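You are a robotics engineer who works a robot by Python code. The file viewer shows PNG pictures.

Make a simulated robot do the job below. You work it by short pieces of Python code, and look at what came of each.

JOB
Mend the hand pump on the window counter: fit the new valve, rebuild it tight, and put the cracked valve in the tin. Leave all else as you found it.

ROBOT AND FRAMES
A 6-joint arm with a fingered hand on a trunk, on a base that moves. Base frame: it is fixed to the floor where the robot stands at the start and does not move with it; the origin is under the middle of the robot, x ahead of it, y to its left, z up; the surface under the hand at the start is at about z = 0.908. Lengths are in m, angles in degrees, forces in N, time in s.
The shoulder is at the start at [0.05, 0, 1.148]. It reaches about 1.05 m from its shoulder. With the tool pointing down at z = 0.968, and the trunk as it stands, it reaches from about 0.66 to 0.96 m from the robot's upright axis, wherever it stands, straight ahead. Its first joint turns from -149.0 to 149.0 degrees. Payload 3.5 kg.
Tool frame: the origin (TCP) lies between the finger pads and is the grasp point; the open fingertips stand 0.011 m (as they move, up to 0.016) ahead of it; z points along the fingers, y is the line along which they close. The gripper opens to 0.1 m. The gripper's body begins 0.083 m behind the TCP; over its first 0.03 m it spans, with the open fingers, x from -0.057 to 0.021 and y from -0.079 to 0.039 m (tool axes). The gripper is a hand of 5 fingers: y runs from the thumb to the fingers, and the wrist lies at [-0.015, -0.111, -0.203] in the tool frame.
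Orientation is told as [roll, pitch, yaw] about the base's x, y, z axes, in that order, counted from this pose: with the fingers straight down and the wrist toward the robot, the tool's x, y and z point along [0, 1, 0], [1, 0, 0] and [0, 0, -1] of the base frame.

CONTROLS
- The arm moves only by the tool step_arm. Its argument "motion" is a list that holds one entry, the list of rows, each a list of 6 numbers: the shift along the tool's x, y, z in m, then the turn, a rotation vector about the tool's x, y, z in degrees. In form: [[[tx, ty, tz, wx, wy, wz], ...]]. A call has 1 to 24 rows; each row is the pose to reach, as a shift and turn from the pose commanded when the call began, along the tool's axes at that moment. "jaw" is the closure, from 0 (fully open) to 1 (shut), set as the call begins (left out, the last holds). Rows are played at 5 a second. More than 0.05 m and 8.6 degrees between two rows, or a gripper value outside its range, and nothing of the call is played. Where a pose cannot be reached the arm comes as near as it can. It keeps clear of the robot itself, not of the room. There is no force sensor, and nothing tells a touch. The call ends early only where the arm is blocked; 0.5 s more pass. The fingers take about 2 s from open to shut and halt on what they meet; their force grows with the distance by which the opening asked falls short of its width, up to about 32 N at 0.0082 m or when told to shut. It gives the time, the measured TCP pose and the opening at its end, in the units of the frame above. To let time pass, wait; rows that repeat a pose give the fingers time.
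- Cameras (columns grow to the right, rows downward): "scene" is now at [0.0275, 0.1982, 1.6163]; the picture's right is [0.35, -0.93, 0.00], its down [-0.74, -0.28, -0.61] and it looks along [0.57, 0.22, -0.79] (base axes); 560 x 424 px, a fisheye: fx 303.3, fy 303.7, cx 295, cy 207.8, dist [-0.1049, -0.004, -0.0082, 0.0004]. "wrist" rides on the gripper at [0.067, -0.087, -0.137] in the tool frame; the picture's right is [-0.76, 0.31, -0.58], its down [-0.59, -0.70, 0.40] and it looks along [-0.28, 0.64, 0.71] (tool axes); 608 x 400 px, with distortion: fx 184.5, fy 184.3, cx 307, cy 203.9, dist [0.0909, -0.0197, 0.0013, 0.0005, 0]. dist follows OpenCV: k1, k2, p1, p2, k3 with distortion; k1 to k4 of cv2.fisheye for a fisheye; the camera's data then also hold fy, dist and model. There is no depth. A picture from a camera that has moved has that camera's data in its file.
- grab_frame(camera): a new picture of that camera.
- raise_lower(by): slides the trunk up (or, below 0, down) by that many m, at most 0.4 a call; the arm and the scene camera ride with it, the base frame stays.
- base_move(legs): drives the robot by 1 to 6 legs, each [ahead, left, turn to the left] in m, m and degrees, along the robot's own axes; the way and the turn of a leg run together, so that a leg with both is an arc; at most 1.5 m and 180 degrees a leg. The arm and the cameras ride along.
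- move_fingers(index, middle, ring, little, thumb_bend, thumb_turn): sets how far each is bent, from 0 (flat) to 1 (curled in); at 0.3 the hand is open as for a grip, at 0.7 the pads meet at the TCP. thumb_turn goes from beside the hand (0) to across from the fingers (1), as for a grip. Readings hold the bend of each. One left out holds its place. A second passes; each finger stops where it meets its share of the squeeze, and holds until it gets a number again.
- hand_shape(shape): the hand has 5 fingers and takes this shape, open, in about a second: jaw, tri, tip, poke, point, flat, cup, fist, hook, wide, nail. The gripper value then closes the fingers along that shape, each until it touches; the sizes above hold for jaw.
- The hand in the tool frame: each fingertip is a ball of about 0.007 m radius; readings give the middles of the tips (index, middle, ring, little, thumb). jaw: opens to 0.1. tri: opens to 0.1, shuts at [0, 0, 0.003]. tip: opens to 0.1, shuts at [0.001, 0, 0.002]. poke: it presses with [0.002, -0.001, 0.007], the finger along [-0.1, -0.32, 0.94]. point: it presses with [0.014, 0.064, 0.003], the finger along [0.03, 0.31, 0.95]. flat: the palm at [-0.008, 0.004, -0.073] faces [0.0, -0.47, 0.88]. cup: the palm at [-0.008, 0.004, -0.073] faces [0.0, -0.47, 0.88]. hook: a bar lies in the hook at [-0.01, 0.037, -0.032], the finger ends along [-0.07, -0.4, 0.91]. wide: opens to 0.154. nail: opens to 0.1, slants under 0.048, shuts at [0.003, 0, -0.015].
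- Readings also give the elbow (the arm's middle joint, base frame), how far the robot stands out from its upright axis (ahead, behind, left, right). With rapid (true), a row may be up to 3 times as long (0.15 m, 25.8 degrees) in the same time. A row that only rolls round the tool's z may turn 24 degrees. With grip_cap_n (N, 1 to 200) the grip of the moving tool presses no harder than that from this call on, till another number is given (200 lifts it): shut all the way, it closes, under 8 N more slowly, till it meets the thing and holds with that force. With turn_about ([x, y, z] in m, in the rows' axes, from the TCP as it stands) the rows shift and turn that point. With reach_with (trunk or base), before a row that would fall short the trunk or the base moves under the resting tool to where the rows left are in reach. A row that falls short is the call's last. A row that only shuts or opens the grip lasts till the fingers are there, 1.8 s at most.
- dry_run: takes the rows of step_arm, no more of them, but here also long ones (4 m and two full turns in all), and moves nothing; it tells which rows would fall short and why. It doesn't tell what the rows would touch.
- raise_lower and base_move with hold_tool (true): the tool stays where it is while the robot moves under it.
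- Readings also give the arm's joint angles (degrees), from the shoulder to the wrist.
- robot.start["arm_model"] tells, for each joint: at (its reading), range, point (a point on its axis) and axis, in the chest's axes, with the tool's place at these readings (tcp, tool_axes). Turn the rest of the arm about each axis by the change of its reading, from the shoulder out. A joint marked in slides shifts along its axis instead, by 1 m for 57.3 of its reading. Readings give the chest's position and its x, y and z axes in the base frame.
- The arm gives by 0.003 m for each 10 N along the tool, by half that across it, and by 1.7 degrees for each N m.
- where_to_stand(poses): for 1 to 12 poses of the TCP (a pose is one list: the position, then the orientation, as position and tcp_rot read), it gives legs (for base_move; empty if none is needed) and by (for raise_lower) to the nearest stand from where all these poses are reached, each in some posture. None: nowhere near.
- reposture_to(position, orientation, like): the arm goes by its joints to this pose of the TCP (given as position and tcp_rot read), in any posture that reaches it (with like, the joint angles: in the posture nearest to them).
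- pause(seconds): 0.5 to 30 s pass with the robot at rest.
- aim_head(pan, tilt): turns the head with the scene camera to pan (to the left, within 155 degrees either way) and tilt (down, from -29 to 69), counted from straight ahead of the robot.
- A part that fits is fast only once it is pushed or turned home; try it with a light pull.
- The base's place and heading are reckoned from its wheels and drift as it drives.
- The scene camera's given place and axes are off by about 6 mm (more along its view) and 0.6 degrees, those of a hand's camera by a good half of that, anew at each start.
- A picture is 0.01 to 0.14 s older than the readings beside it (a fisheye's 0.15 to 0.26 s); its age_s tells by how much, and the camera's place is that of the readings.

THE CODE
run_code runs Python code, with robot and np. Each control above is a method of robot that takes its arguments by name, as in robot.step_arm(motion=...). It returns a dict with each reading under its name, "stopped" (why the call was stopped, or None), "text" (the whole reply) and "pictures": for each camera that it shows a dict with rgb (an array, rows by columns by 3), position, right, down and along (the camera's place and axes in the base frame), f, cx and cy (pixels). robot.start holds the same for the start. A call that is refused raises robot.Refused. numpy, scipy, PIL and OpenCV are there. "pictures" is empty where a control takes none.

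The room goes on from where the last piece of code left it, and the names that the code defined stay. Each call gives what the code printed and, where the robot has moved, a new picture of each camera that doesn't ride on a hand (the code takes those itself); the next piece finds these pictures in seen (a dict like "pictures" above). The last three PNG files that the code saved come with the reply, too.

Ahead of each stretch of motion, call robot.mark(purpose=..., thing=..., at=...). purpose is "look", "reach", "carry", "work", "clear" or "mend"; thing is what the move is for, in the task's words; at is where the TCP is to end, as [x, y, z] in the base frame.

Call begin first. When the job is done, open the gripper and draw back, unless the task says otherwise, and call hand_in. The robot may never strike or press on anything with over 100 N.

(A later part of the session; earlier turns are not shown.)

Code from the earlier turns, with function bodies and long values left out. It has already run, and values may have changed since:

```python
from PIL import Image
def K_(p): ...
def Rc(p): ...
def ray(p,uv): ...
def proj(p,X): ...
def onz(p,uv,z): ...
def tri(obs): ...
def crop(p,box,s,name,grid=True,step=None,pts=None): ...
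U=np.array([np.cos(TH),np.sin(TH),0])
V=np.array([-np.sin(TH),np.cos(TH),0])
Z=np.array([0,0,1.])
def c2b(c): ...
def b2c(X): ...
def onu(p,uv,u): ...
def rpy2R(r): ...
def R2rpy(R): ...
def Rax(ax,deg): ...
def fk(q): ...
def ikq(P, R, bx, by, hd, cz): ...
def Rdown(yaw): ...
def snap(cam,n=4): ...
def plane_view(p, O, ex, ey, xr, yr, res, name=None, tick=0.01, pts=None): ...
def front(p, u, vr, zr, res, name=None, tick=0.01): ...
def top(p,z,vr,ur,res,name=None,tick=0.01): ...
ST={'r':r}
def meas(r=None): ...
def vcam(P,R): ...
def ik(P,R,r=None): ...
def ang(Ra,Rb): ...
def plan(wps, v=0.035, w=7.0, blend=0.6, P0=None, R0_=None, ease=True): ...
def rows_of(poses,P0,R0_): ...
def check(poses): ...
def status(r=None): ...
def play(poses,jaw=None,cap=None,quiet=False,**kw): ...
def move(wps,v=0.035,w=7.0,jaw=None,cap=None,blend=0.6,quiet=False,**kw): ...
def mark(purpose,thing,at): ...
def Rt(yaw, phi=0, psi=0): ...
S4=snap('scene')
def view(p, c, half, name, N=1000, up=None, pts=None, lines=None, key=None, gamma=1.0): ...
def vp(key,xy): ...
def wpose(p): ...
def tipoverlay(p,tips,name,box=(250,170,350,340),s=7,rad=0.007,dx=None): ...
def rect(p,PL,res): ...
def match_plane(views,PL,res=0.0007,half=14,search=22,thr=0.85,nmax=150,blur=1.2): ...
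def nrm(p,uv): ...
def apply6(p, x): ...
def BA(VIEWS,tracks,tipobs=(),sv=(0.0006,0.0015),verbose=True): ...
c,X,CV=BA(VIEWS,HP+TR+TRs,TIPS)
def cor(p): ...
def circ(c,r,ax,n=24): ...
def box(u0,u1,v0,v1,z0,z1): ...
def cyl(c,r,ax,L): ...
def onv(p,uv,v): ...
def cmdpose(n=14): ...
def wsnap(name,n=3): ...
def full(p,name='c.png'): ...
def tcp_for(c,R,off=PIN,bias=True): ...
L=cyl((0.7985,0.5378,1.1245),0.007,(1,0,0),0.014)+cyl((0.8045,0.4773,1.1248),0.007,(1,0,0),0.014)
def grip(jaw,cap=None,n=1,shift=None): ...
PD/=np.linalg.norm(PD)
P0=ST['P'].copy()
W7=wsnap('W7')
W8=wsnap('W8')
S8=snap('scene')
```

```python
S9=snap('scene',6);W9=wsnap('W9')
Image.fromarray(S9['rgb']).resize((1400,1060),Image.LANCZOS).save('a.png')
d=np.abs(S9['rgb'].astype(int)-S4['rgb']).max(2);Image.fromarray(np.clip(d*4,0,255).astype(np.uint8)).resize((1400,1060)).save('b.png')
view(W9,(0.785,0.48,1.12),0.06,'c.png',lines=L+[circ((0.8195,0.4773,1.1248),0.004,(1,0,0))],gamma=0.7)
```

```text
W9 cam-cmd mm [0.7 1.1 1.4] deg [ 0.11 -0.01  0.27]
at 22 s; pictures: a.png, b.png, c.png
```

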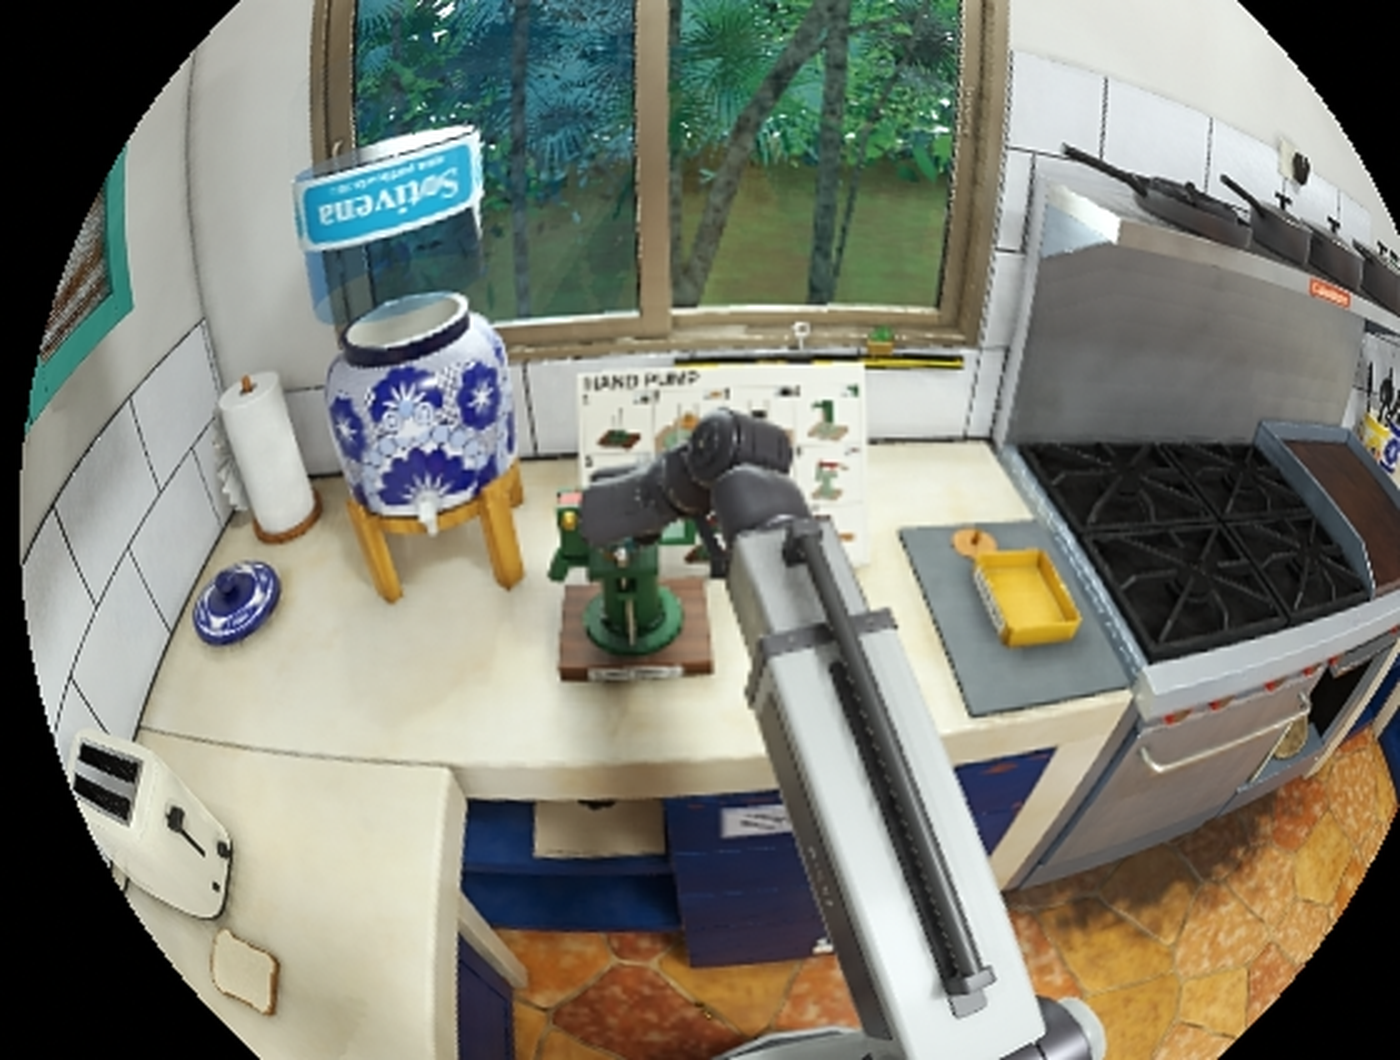

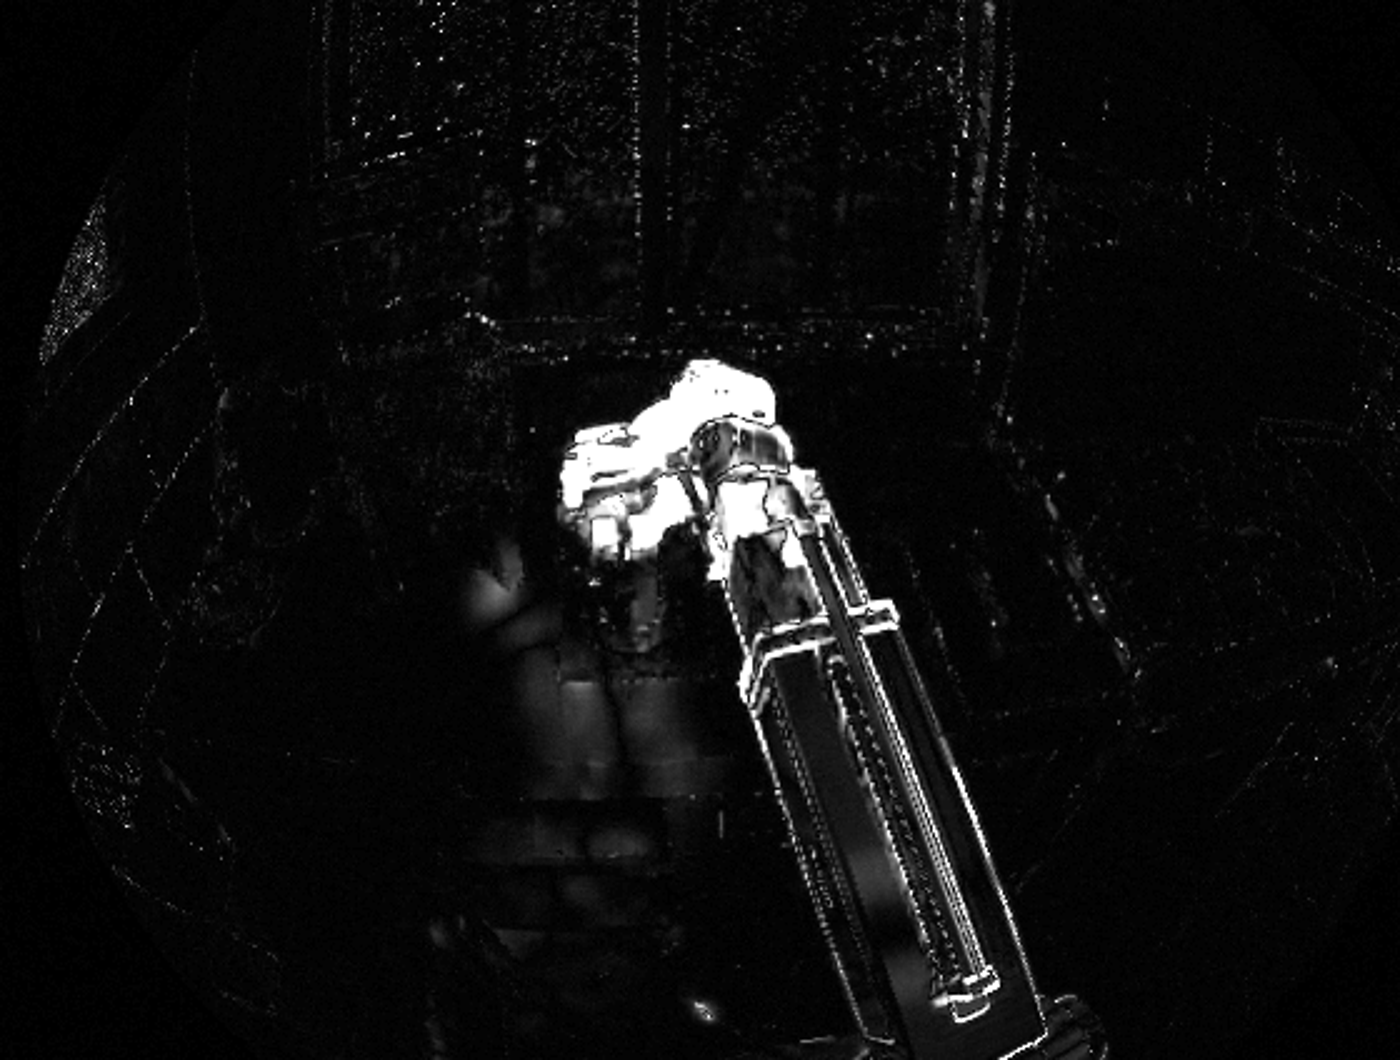

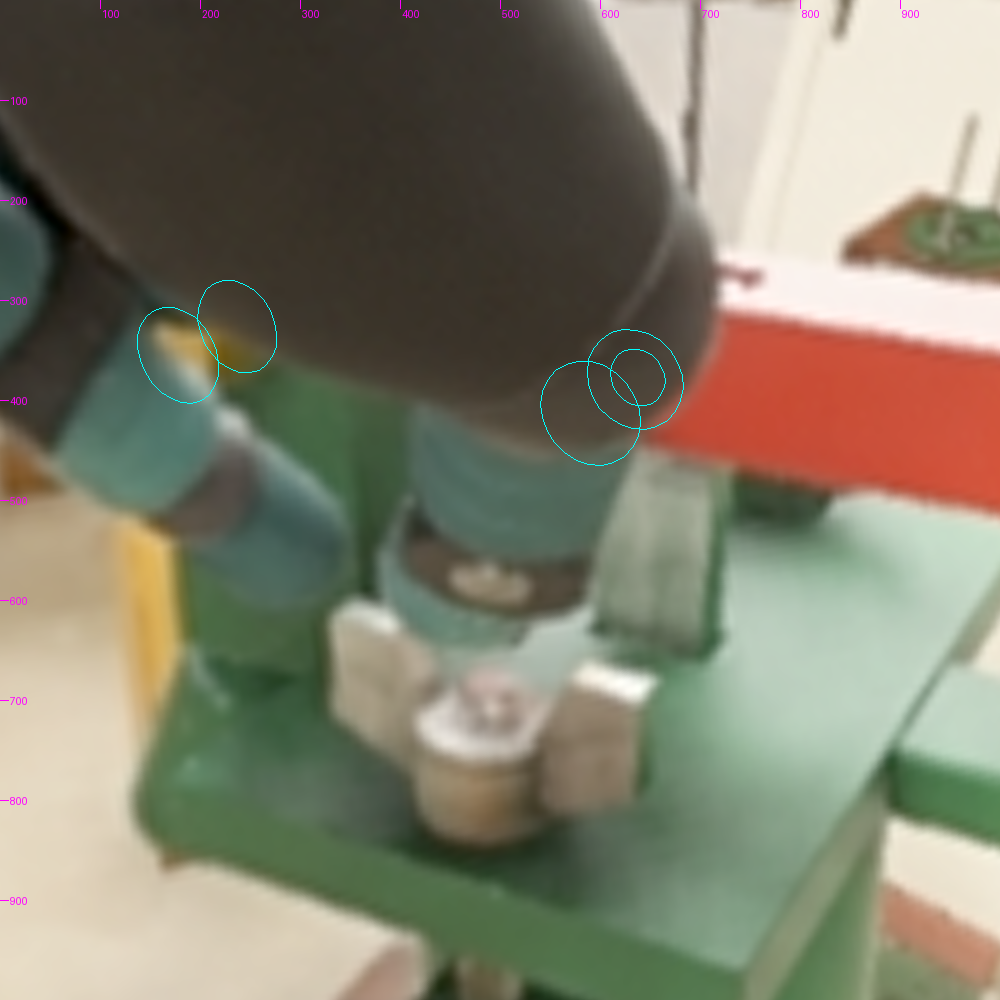

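```python
print(b2c(onz(cor(S9),(282,404),0.005)))
mark('mend','fallen rod pin',ST['P'])
r=robot.aim_head(pan=0,tilt=69);ST['r']=r;print(r['text'])
S10=snap('scene',6)
uv=proj(S10,onz(S9,(282,404),0.005));print(uv);u_,v_=map(int,uv)
crop(S10,(u_-40,v_-40,u_+40,v_+40),11,'a.png');Image.fromarray(S10['rgb']).resize((1400,1060),Image.LANCZOS).save('b.png')
```

```text
[0.509  0.4382 0.005 ]
clock: 23.3
position: [0.5704, 0.6784, 1.128]
tcp_rot: [-34.8, -0.2, 107.5]
finger_gap: 0.0
shape: tip
bend: [0.72, 0.93, 0.98, 1.0, 0.7, 1.0]
fingertips: [[0.0024, 0.0019, 0.0002], [-0.0095, -0.0119, -0.0354], [-0.0231, -0.0183, -0.0479], [-0.0313, -0.0175, -0.0565], [-0.0001, -0.0074, 0.0028]]
joint angles: [-11.2, 106.5, 0.0, 3.8, 33.0, -69.5, -92.7]
elbow: [0.4216, 0.4936, 1.2754]
trunk travel left (down, up): [-0.643, 0.067]
robot x, y, heading: [-0.0027, 0.2803, 16.9]
stands out: [0.688, 0.333, 0.31, 0.31]
chest position: [-0.0039, 0.2798, 1.1477]
chest axes: [[0.9572, 0.2895, 0.0007], [-0.2895, 0.9572, -0.001], [-0.001, 0.0007, 1.0]]
head pan, tilt: [0.1, 68.8]
[291.2948 242.548 ]
at 23 s; pictures: scene, a.png, b.png
```

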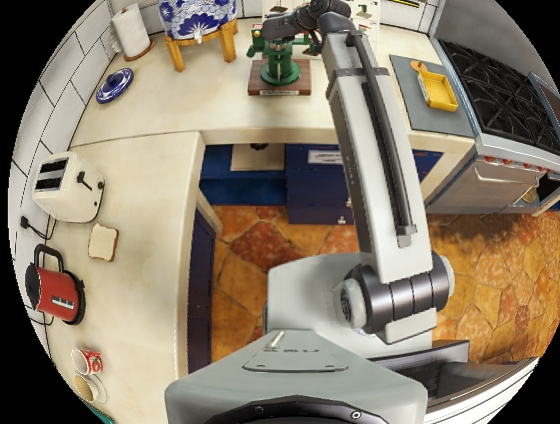

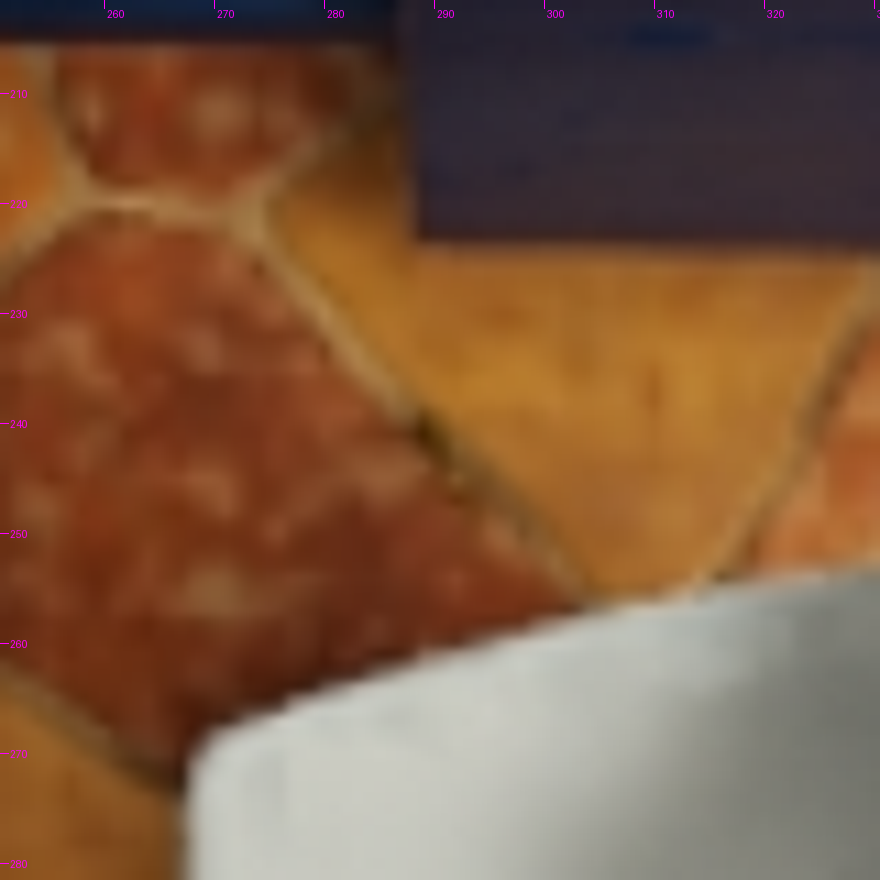

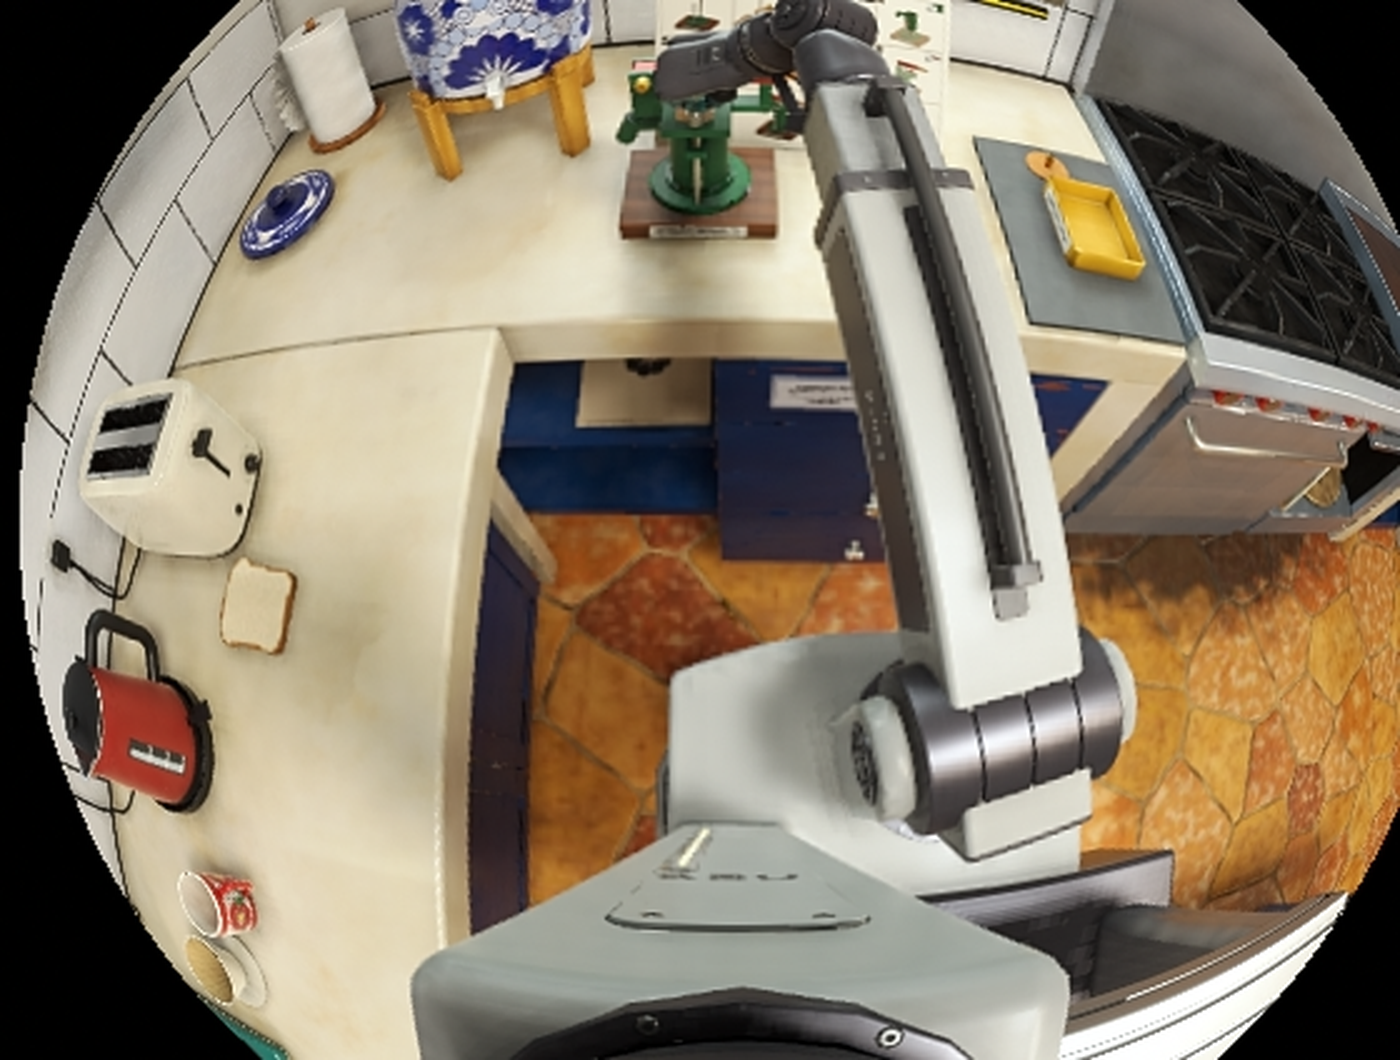

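```python
pinH=b2c(onz(cor(S10),(289,240.5),0.007));pinT=b2c(onz(cor(S10),(295,248),0.003));print(pinH,pinT)
r=robot.aim_head(pan=155,tilt=50);ST['r']=r
S11=snap('scene',2);Image.fromarray(S11['rgb']).resize((1120,848),Image.LANCZOS).save('a.png')
top(cor(S11),0.0,(-0.6,1.2),(-1.6,0.2),0.002,'b.png',0.1)
```

```text
[0.5239 0.4532 0.007 ] [0.4826 0.4207 0.003 ]
at 27 s; pictures: scene, a.png, b.png
```

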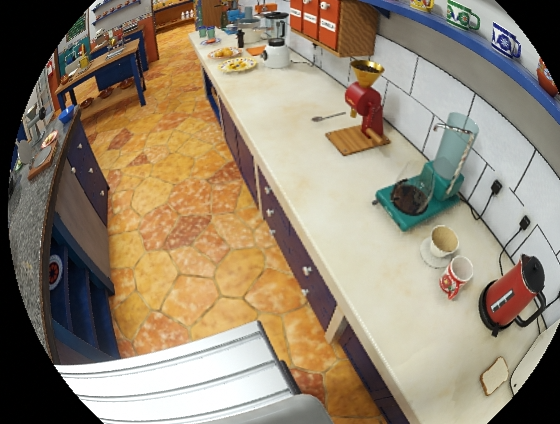

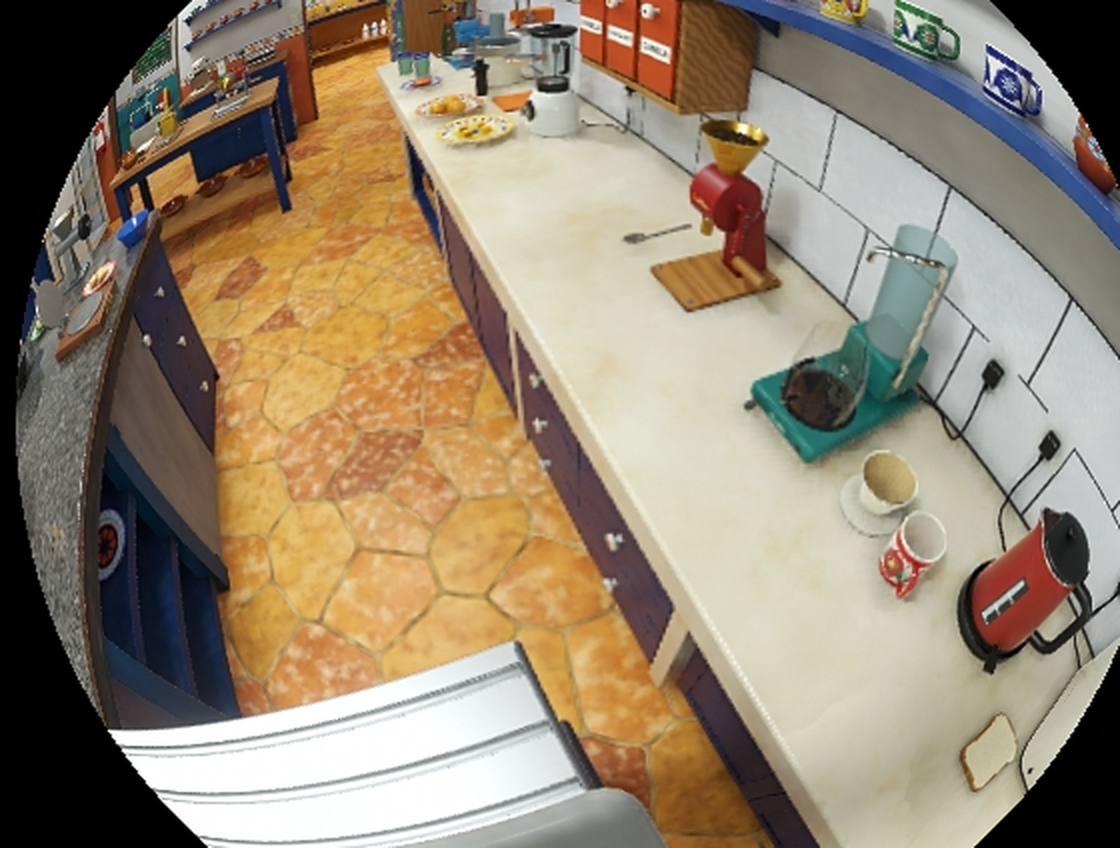

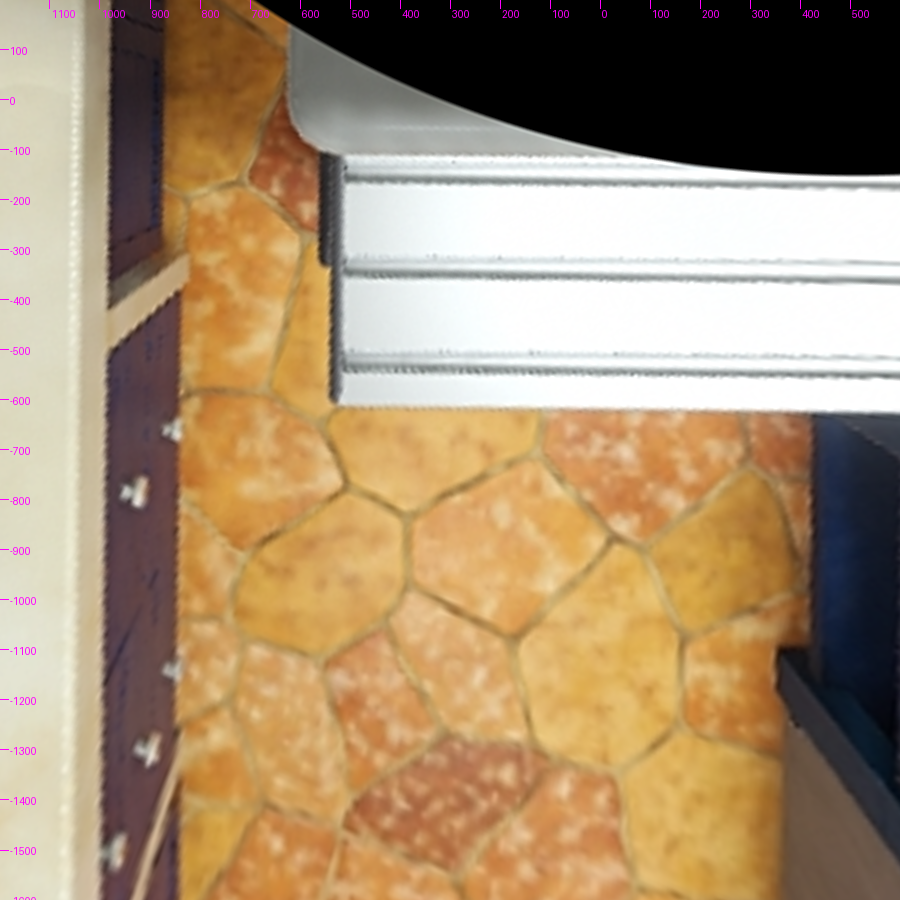

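```python
mark('mend','fallen rod pin',c2b((0.524,0.453,0.012)))
r=robot.aim_head(pan=0,tilt=55)
r=robot.base_move(legs=[[-0.25,0,0]]);ST['r']=r;print(r['text'])
print(b2c(meas()[0]))
```

```text
clock: 32.3
position: [0.3365, 0.6053, 1.1298]
tcp_rot: [-34.9, -0.1, 107.2]
finger_gap: 0.0
shape: tip
bend: [0.72, 0.95, 0.96, 0.98, 0.7, 1.0]
fingertips: [[0.0036, 0.0024, 0.0001], [-0.0089, -0.0132, -0.04], [-0.0224, -0.0175, -0.0433], [-0.0331, -0.0161, -0.0524], [0.0001, -0.007, 0.0039]]
joint angles: [-11.2, 106.6, 0.0, 3.7, 33.0, -69.5, -92.7]
elbow: [0.1868, 0.423, 1.2734]
trunk travel left (down, up): [-0.643, 0.067]
robot x, y, heading: [-0.2367, 0.2099, 16.9]
stands out: [0.689, 0.348, 0.31, 0.31]
chest position: [-0.2394, 0.2081, 1.148]
chest axes: [[0.9583, 0.2858, 0.0007], [-0.2858, 0.9583, -0.001], [-0.0009, 0.0007, 1.0]]
head pan, tilt: [0.0, 54.9]
[0.5021 0.477  1.1298]
at 32 s; pictures: scene
```

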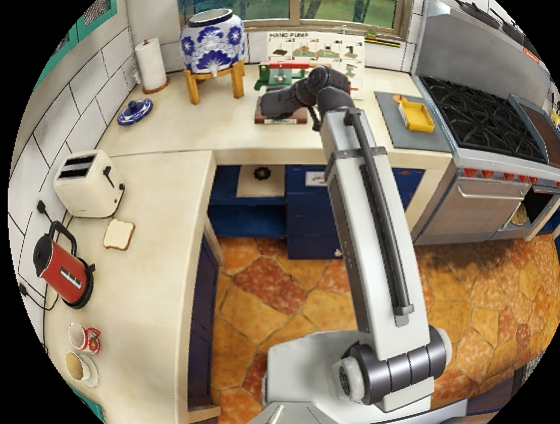

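```python
r=robot.raise_lower(by=-0.4);print(r['stopped'])
r=robot.raise_lower(by=-0.2);print(r['stopped'])
r=robot.hand_shape(shape='nail');ST['r']=r;print(r['text'])
ST['P'],ST['R']=meas()
ST['P'],ST['R'],T_,e=cmdpose(12);print(b2c(ST['P']),R2rpy(ST['R']),T_,e)
S12=cor(snap('scene',6))
top(S12,0.005,(0.35,0.53),(0.42,0.60),0.0002,'a.png',0.01)
```

```text
None
None
clock: 43.4
position: [0.3374, 0.6042, 0.5296]
tcp_rot: [-34.9, -0.1, 107.2]
finger_gap: 0.0972
shape: nail
bend: [0.35, 0.92, 0.94, 0.97, 0.3, 1.0]
fingertips: [[0.0011, 0.0505, 0.001], [-0.0094, -0.0121, -0.0327], [-0.0233, -0.0167, -0.0414], [-0.0335, -0.0159, -0.0519], [0.0003, -0.0542, 0.0041]]
joint angles: [-11.2, 106.5, 0.0, 3.7, 33.0, -69.5, -92.8]
elbow: [0.1876, 0.4231, 0.6762]
trunk travel left (down, up): [-0.043, 0.667]
robot x, y, heading: [-0.2366, 0.2099, 16.9]
stands out: [0.69, 0.348, 0.31, 0.31]
chest position: [-0.2387, 0.209, 0.5487]
chest axes: [[0.9583, 0.2858, 0.0007], [-0.2858, 0.9583, -0.0009], [-0.0009, 0.0007, 1.0]]
head pan, tilt: [0.0, 54.9]
[0.5018 0.4759 0.5292] [-34.8108  -0.1894 107.3425] [[ 0.0009  0.0502  0.0011]
 [-0.009  -0.0118 -0.0328]
 [-0.0231 -0.0169 -0.0411]
 [-0.0329 -0.0159 -0.051 ]
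 [-0.0001 -0.0548  0.0039]] 0.0006540489420296947
at 43 s; pictures: scene, a.png
```

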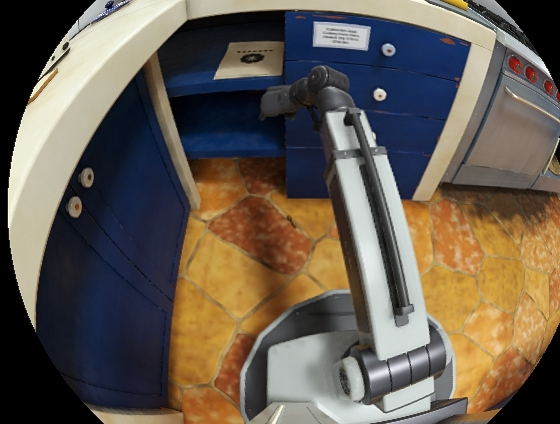

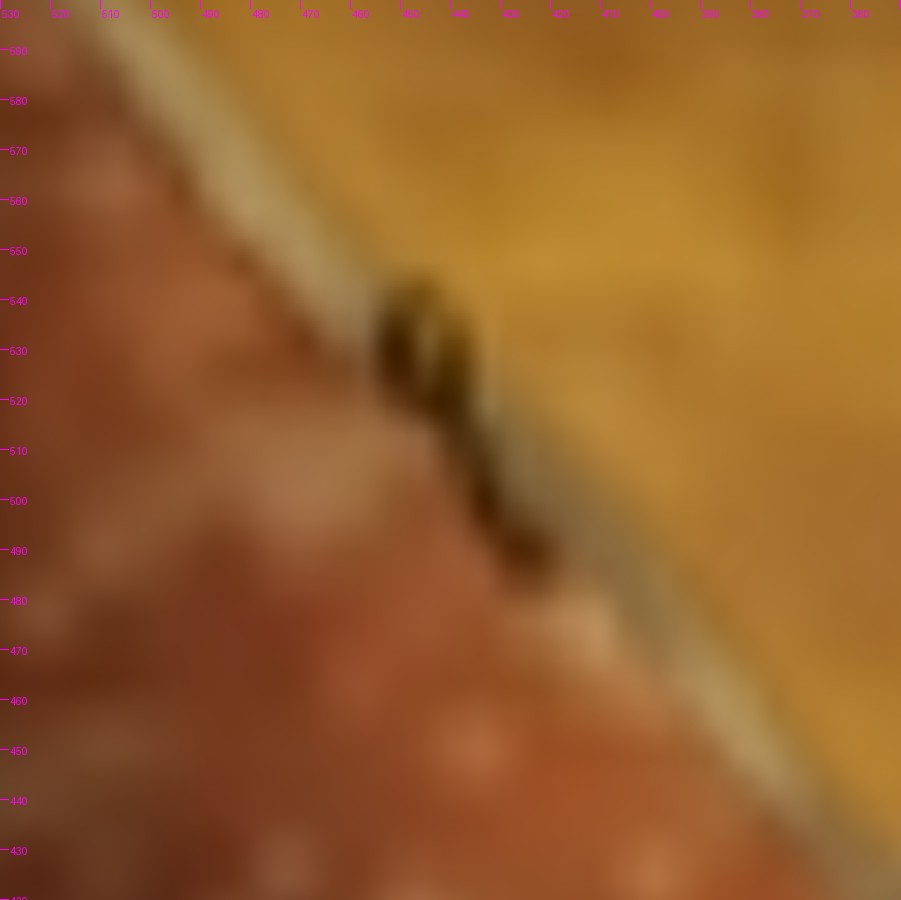

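```python
Rf=Rt(-65)
ps=plan([(c2b((0.47,0.46,0.33)),Rt(10,10)),(c2b((0.50,0.45,0.15)),Rt(-55)),(c2b((0.528,0.445,0.07)),Rf)],v=0.04,w=7.5);print(check(ps))
print(robot.dry_run(motion=[rows_of(ps[::2]+ps[-1:],ST['P'],ST['R'])])['text'])
play(ps,jaw=0.74,cap=5);print(ST['r']['fingertips'])
F1=wsnap('F1');full(F1,'a.png');top(F1,0.007,(0.39,0.49),(0.46,0.56),0.0001,'b.png',0.01)
crop(S12,(300,10,390,70),10,'c.png',grid=False)
```

```text
rows 24; pan -27..-11 lift 67..106 slide -0.7..12.4 r4 -41..32 pitch -71..-40 r6 -90..104
would fall short: row 5, 6, 7 (row 5: joint 3 at its end (1 is at the shoulder); short by 0.036 m and 14.0 degrees; another posture of the arm reaches the last pose; with reach_with the robot looks for a place from which the rows are in reach)
fingertips at the last pose, as now bent (base frame): [[0.406, 0.546, 0.069], [0.357, 0.585, 0.103], [0.343, 0.579, 0.111], [0.336, 0.572, 0.121], [0.334, 0.623, 0.066]]
t 45.9 tcp(c) [0.4864 0.4674 0.4259] err mm [-41.6  22.4 355.9] rot err [-24.8  -9.9 111.3] gap 0.0265 stop None q [-15.1, 95.8, 0.0, 0.2, 16.9, -46.5, -46.6] chestz 0.5487
[[0.0028, 0.021, -0.0131], [-0.0094, -0.0121, -0.0327], [-0.0233, -0.0166, -0.0409], [-0.0321, -0.0156, -0.0491], [0.0019, -0.0213, -0.0144]]
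F1 cam-cmd mm [-39.8  24.5 358.1] deg [-24.91 -10.05 111.56]
at 46 s; pictures: scene, a.png, b.png, c.png
```

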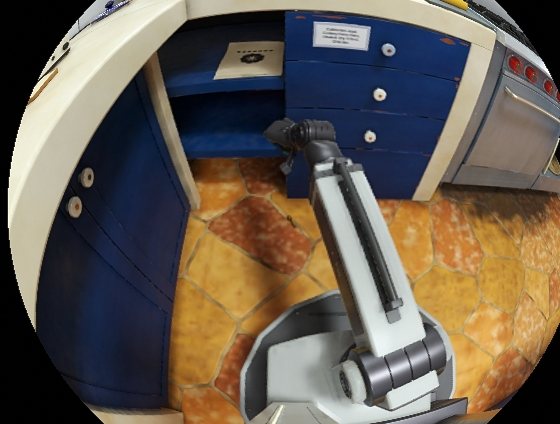

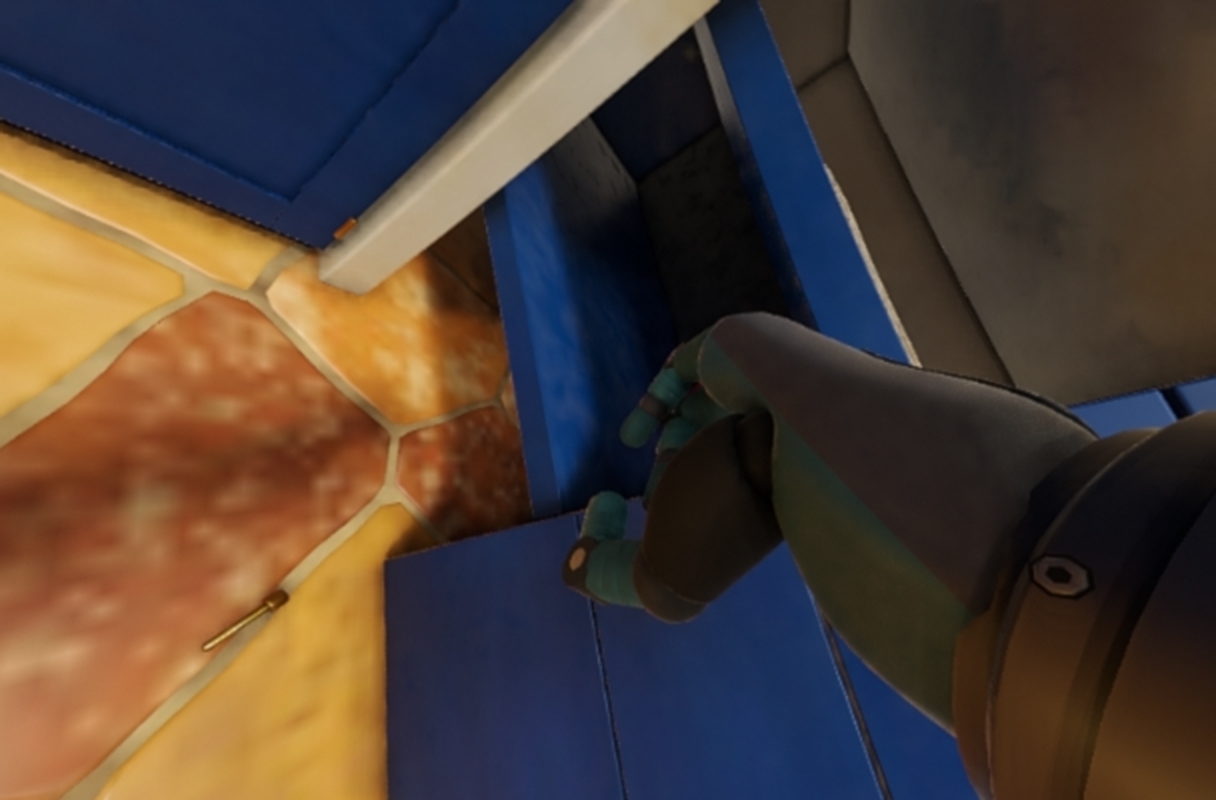

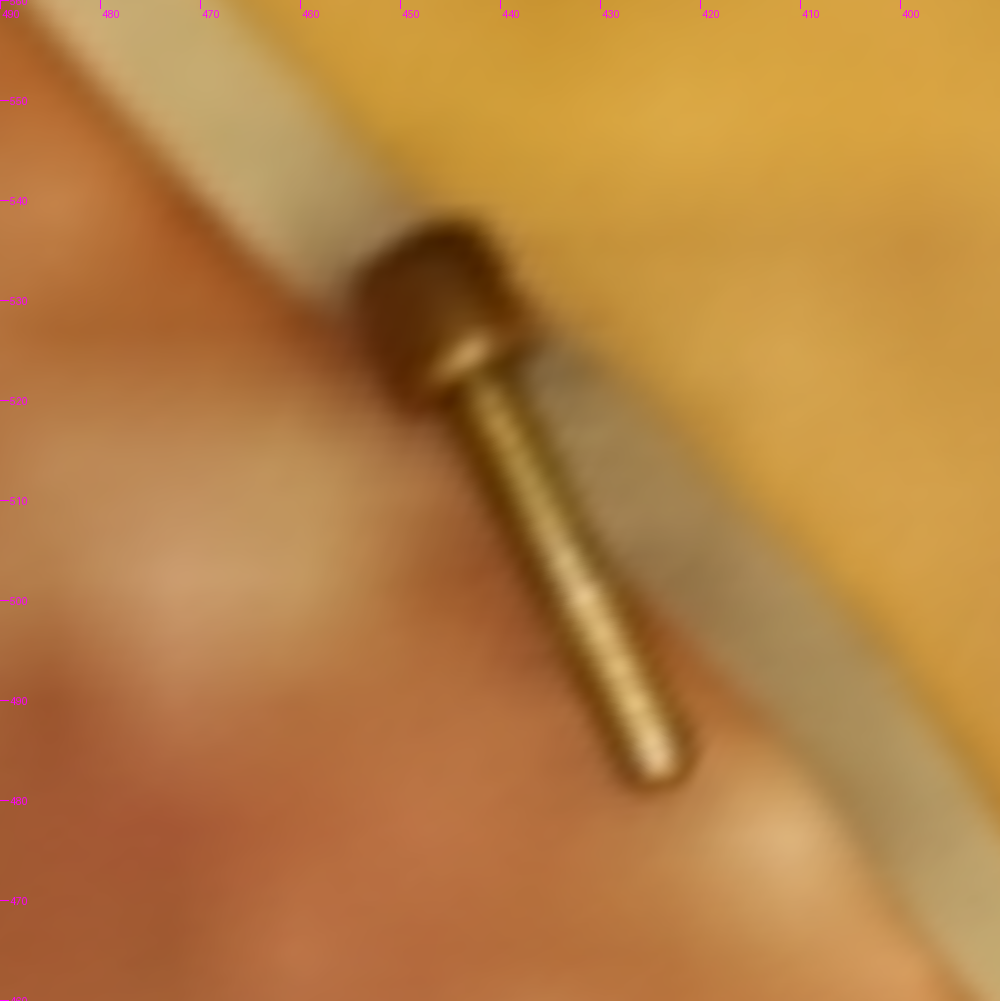

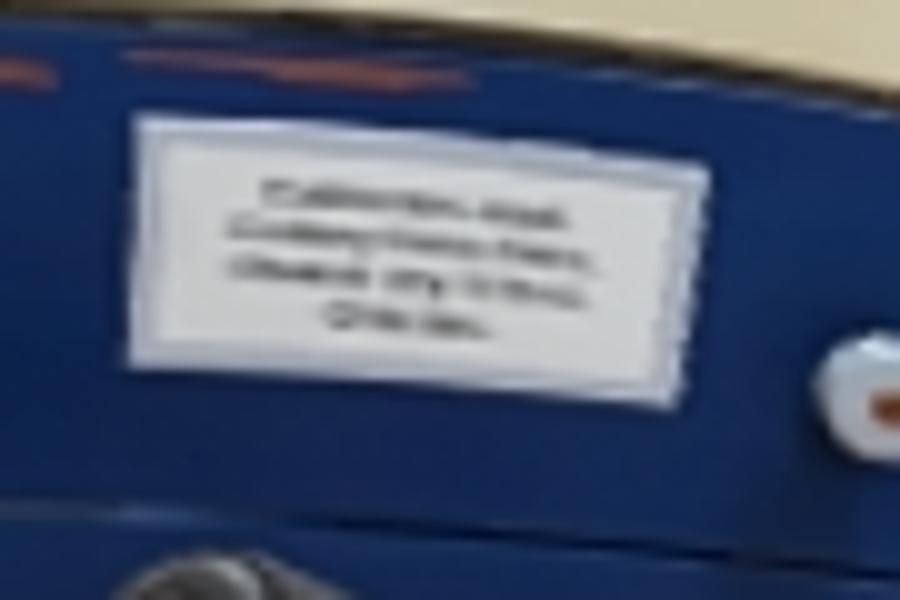

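```python
def resync():
    ST['P'],ST['R']=meas();ST['P'],ST['R'],T_,e=cmdpose(12);print('resync',b2c(ST['P']),R2rpy(ST['R']),round(e,5));return T_
def feasible(poses):
    q=np.array([ik(P,R) for P,R in poses])
    return q[:,3].min()>0.45 and q[:,3].max()<18.6 and q[:,5].min()>-113.5 and abs(q[:,6]).max()<168 and q[:,1].min()>40 and q[:,1].max()<136
def play(poses,jaw=None,cap=None,quiet=False,force=False,**kw):
    if not force and not feasible(poses): raise RuntimeError('not feasible: '+check(poses))
    i=0
    while i<len(poses):
        ch=poses[i:i+24];a=dict(motion=[rows_of(ch,ST['P'],ST['R'])],**kw)
        if i==0:
            if jaw is not None:a['jaw']=float(jaw)
            if cap is not None:a['grip_cap_n']=cap
        r=robot.step_arm(**a);ST['r']=r;ST['P'],ST['R']=ch[-1];i+=24
        if r['stopped'] or 'short' in r['text'] or np.linalg.norm(meas()[0]-ST['P'])>0.012:
            print('PROBLEM',r['text']);status();resync();raise RuntimeError('move did not finish')
    if not quiet: status()
    return r
print(ST['r']['text']);T_=resync();print(T_)
Rf=Rt(-64)
ps=plan([(c2b((0.505,0.46,0.28)),Rt(10,10)),(c2b((0.52,0.45,0.13)),Rt(-45)),(c2b((0.528,0.446,0.05)),Rf)],v=0.04,w=7.5);print(check(ps))
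play(ps);print(ST['r']['fingertips'])
F2=wsnap('F2');full(F2,'a.png');top(F2,0.007,(0.39,0.49),(0.46,0.56),0.0001,'b.png',0.01)
```

```text
clock: 45.9
position: [0.3244, 0.5915, 0.4259]
tcp_rot: [-19.8, -11.2, 67.4]
finger_gap: 0.0265
shape: nail
bend: [0.71, 0.91, 0.93, 0.96, 0.48, 1.0]
fingertips: [[0.0028, 0.021, -0.0131], [-0.0094, -0.0121, -0.0327], [-0.0233, -0.0166, -0.0409], [-0.0321, -0.0156, -0.0491], [0.0019, -0.0213, -0.0144]]
joint angles: [-15.1, 95.8, 0.0, 0.2, 16.9, -46.5, -46.6]
elbow: [0.1375, 0.4242, 0.5866]
out of reach, approached as far as the arm can: row 7 (row 7: joint 3 at its end (1 is at the shoulder); short by 0.009 m and 4.0 degrees)
joints allow a turn about the tool's z of: [0.0, -130.0]
trunk travel left (down, up): [-0.043, 0.667]
robot x, y, heading: [-0.2366, 0.2099, 16.9]
stands out: [0.686, 0.348, 0.31, 0.31]
chest position: [-0.2387, 0.209, 0.5487]
chest axes: [[0.9583, 0.2858, 0.0008], [-0.2858, 0.9583, -0.001], [-0.001, 0.0007, 1.0]]
head pan, tilt: [0.0, 54.9]
resync [0.4867 0.4682 0.4276] [-19.7315 -10.9583  67.4543] 0.00056
[[ 0.0031  0.021  -0.0139]
 [-0.0089 -0.0121 -0.0329]
 [-0.023  -0.0161 -0.0408]
 [-0.0332 -0.0161 -0.0489]
 [ 0.0018 -0.0211 -0.0147]]
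rows 17; pan -25..-15 lift 65..95 slide 0.1..12.8 r4 -40..15 pitch -70..-35 r6 -42..105
Traceback (most recent call last):
  File "code33", line 23, in <module>
    play(ps);print(ST['r']['fingertips'])
    ~~~~^^^^
  File "code33", line 8, in play
    if not force and not feasible(poses): raise RuntimeError('not feasible: '+check(poses))
                                          ^^^^^^^^^^^^^^^^^^^^^^^^^^^^^^^^^^^^^^^^^^^^^^^^^
RuntimeError: not feasible: rows 17; pan -25..-15 lift 65..95 slide 0.1..12.8 r4 -40..15 pitch -70..-35 r6 -42..105
at 46 s; pictures: scene
```

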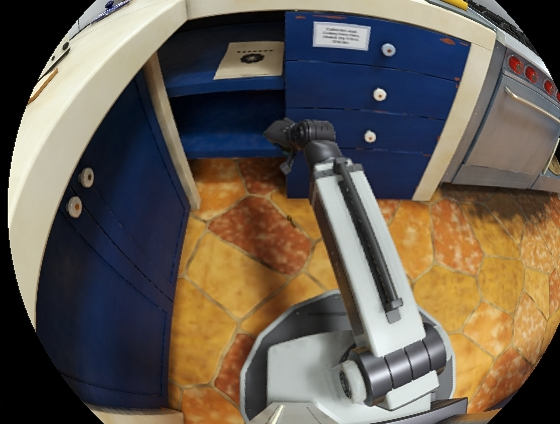

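```python
ps=plan([(c2b((0.505,0.465,0.39)),Rt(42,20)),(c2b((0.52,0.46,0.27)),Rt(10,8)),(c2b((0.525,0.45,0.13)),Rt(-45)),(c2b((0.528,0.446,0.05)),Rf)],v=0.04,w=7.5);print(check(ps),[round(ik(*p)[3],1) for p in ps])
o=robot.dry_run(motion=[rows_of(ps,ST['P'],ST['R'])]);print(o['text'])
assert 'every row is in reach' in o
play(ps,force=True);print(ST['r']['fingertips'])
F2=wsnap('F2');full(F2,'a.png');top(F2,0.007,(0.39,0.49),(0.46,0.56),0.0001,'b.png',0.01)
```

```text
rows 17; pan -25..-14 lift 65..94 slide 0.3..12.8 r4 -40..19 pitch -70..-35 r6 -45..105 [np.float64(0.3), np.float64(0.7), np.float64(1.0), np.float64(1.4), np.float64(1.9), np.float64(2.6), np.float64(3.2), np.float64(3.7), np.float64(4.4), np.float64(5.2), np.float64(6.1), np.float64(7.1), np.float64(8.2), np.float64(9.3), np.float64(10.7), np.float64(12.1), np.float64(12.8)]
every row is in reach
fingertips at the last pose, as now bent (base frame): [[0.387, 0.57, 0.064], [0.356, 0.586, 0.083], [0.343, 0.579, 0.091], [0.336, 0.573, 0.099], [0.358, 0.6, 0.065]]
t 49.8 tcp(c) [0.5279 0.4439 0.0485] err mm [-0.1 -2.1 -1.5] rot err [ 0.1 -0.2 -0.1] gap 0.0261 stop None q [-25.4, 65.1, 0.0, 12.9, -39.9, -69.6, 104.7] chestz 0.5487
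[[0.0032, 0.0202, -0.0136], [-0.0094, -0.0121, -0.0327], [-0.0233, -0.0166, -0.0409], [-0.0321, -0.0156, -0.0491], [0.0019, -0.0213, -0.0144]]
F2 cam-cmd mm [ 1.3 -2.8  0.8] deg [ 0.02 -0.16 -0.01]
at 50 s; pictures: scene, a.png, b.png
```

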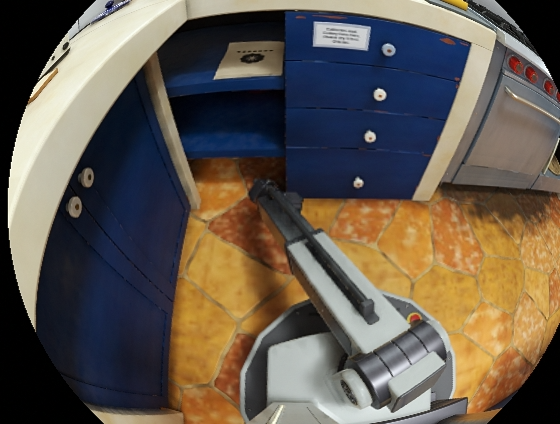

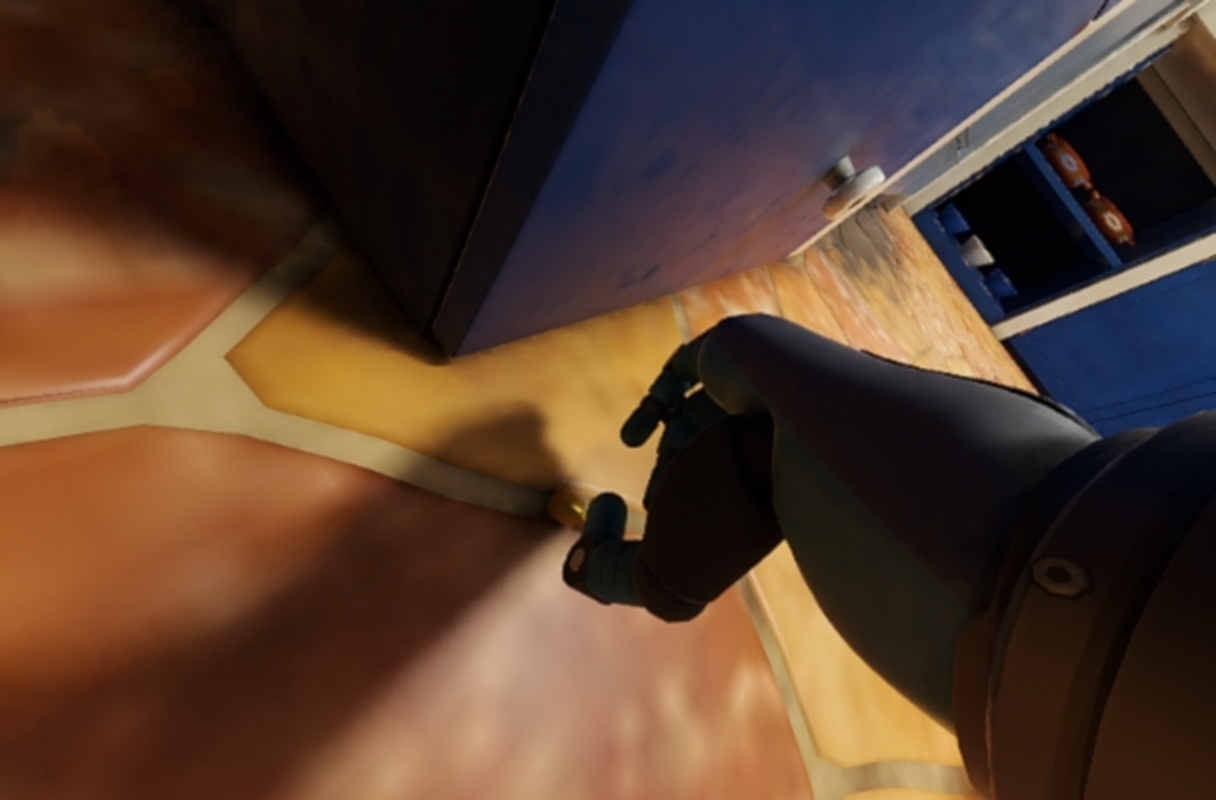

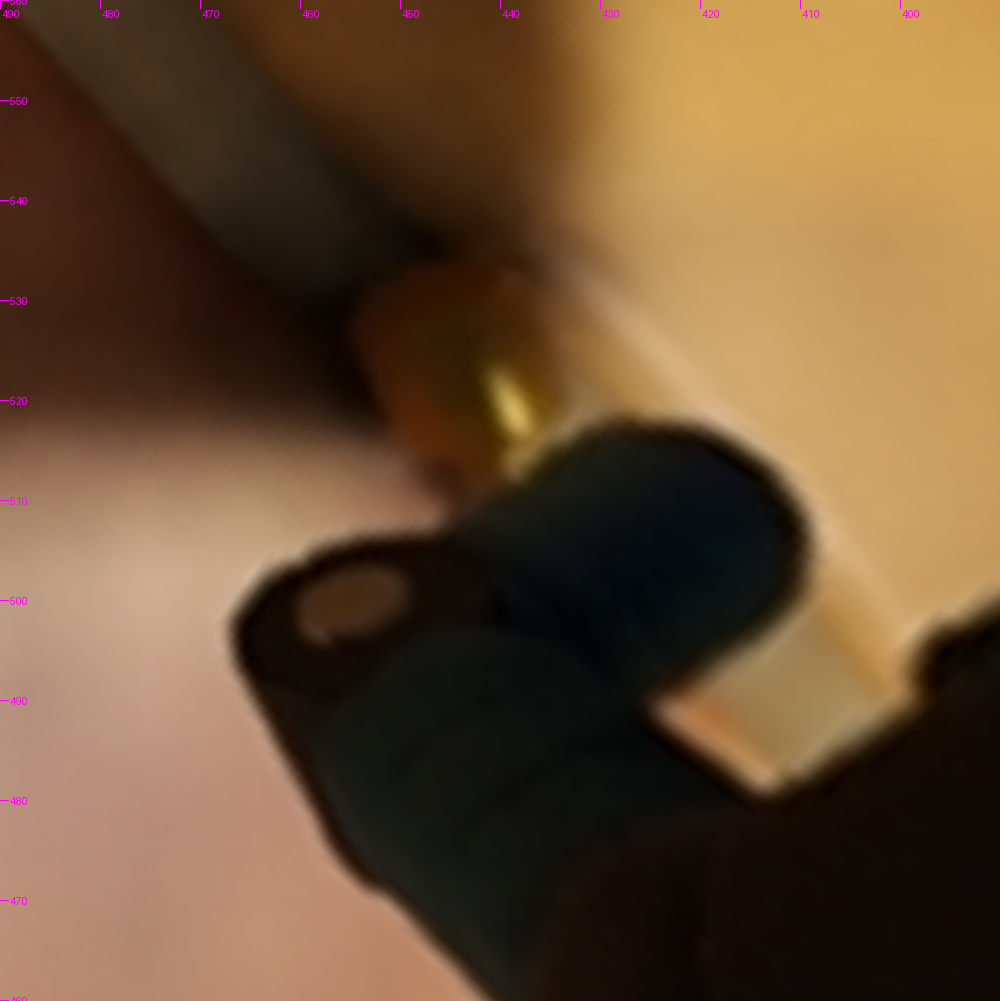

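```python
def pinlines(hc,d,hl=0.014,sl=0.046,sr=0.0032):
    hc=np.array(hc);d=np.array(d,float);d/=np.linalg.norm(d);e=np.cross(d,[0,0,1]);e/=np.linalg.norm(e)
    return cyl(hc-d*hl/2,0.007,d,hl)+cyl(hc+d*hl/2,sr,d,sl-sr)+[[hc+d*hl/2,hc+d*(hl/2+sl)]]
Lp=pinlines((0.5255,0.445,0.0075),(-0.9,-0.438,-0.08))
view(F2,(0.52,0.44,0.007),0.03,'a.png',lines=Lp,gamma=0.6,N=800);view(F1,(0.51,0.44,0.007),0.05,'b.png',lines=Lp,gamma=0.8,N=800)
trf=match_plane(dict(F1=F1,F2=F2),(0*Z,-V,U,(-0.7,-0.35),(0.4,0.75)),res=0.001,half=20,search=12,thr=0.85,blur=2)
for t in trf: 
    X_,e=tri([(F1,t['F1']),(F2,t['F2'])]);print(b2c(X_),e)
```

```text
[ 0.6745  0.5134 -0.0045] [array([-0.5,  0.1]), array([-0.7, -1.4])]
[ 0.6343  0.4523 -0.0032] [array([-0.7,  0. ]), array([-0.2, -1.3])]
[0.6181 0.5398 0.0042] [array([-0.3, -0.1]), array([ 0.5, -1. ])]
[ 0.6548  0.5245 -0.002 ] [array([-0.6, -0. ]), array([-0.4, -1.6])]
[0.6754 0.5397 0.0268] [array([-1. ,  0.4]), array([-4.1, -4.1])]
[0.6529 0.4632 0.0043] [array([-0.9,  0.1]), array([-0.5, -2.1])]
[0.6409 0.5483 0.0056] [array([-0.3, -0.1]), array([ 0.2, -1.2])]
[ 0.7021  0.522  -0.0114] [array([-0.6,  0.2]), array([-1.6, -1.8])]
at 50 s; pictures: a.png, b.png
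```

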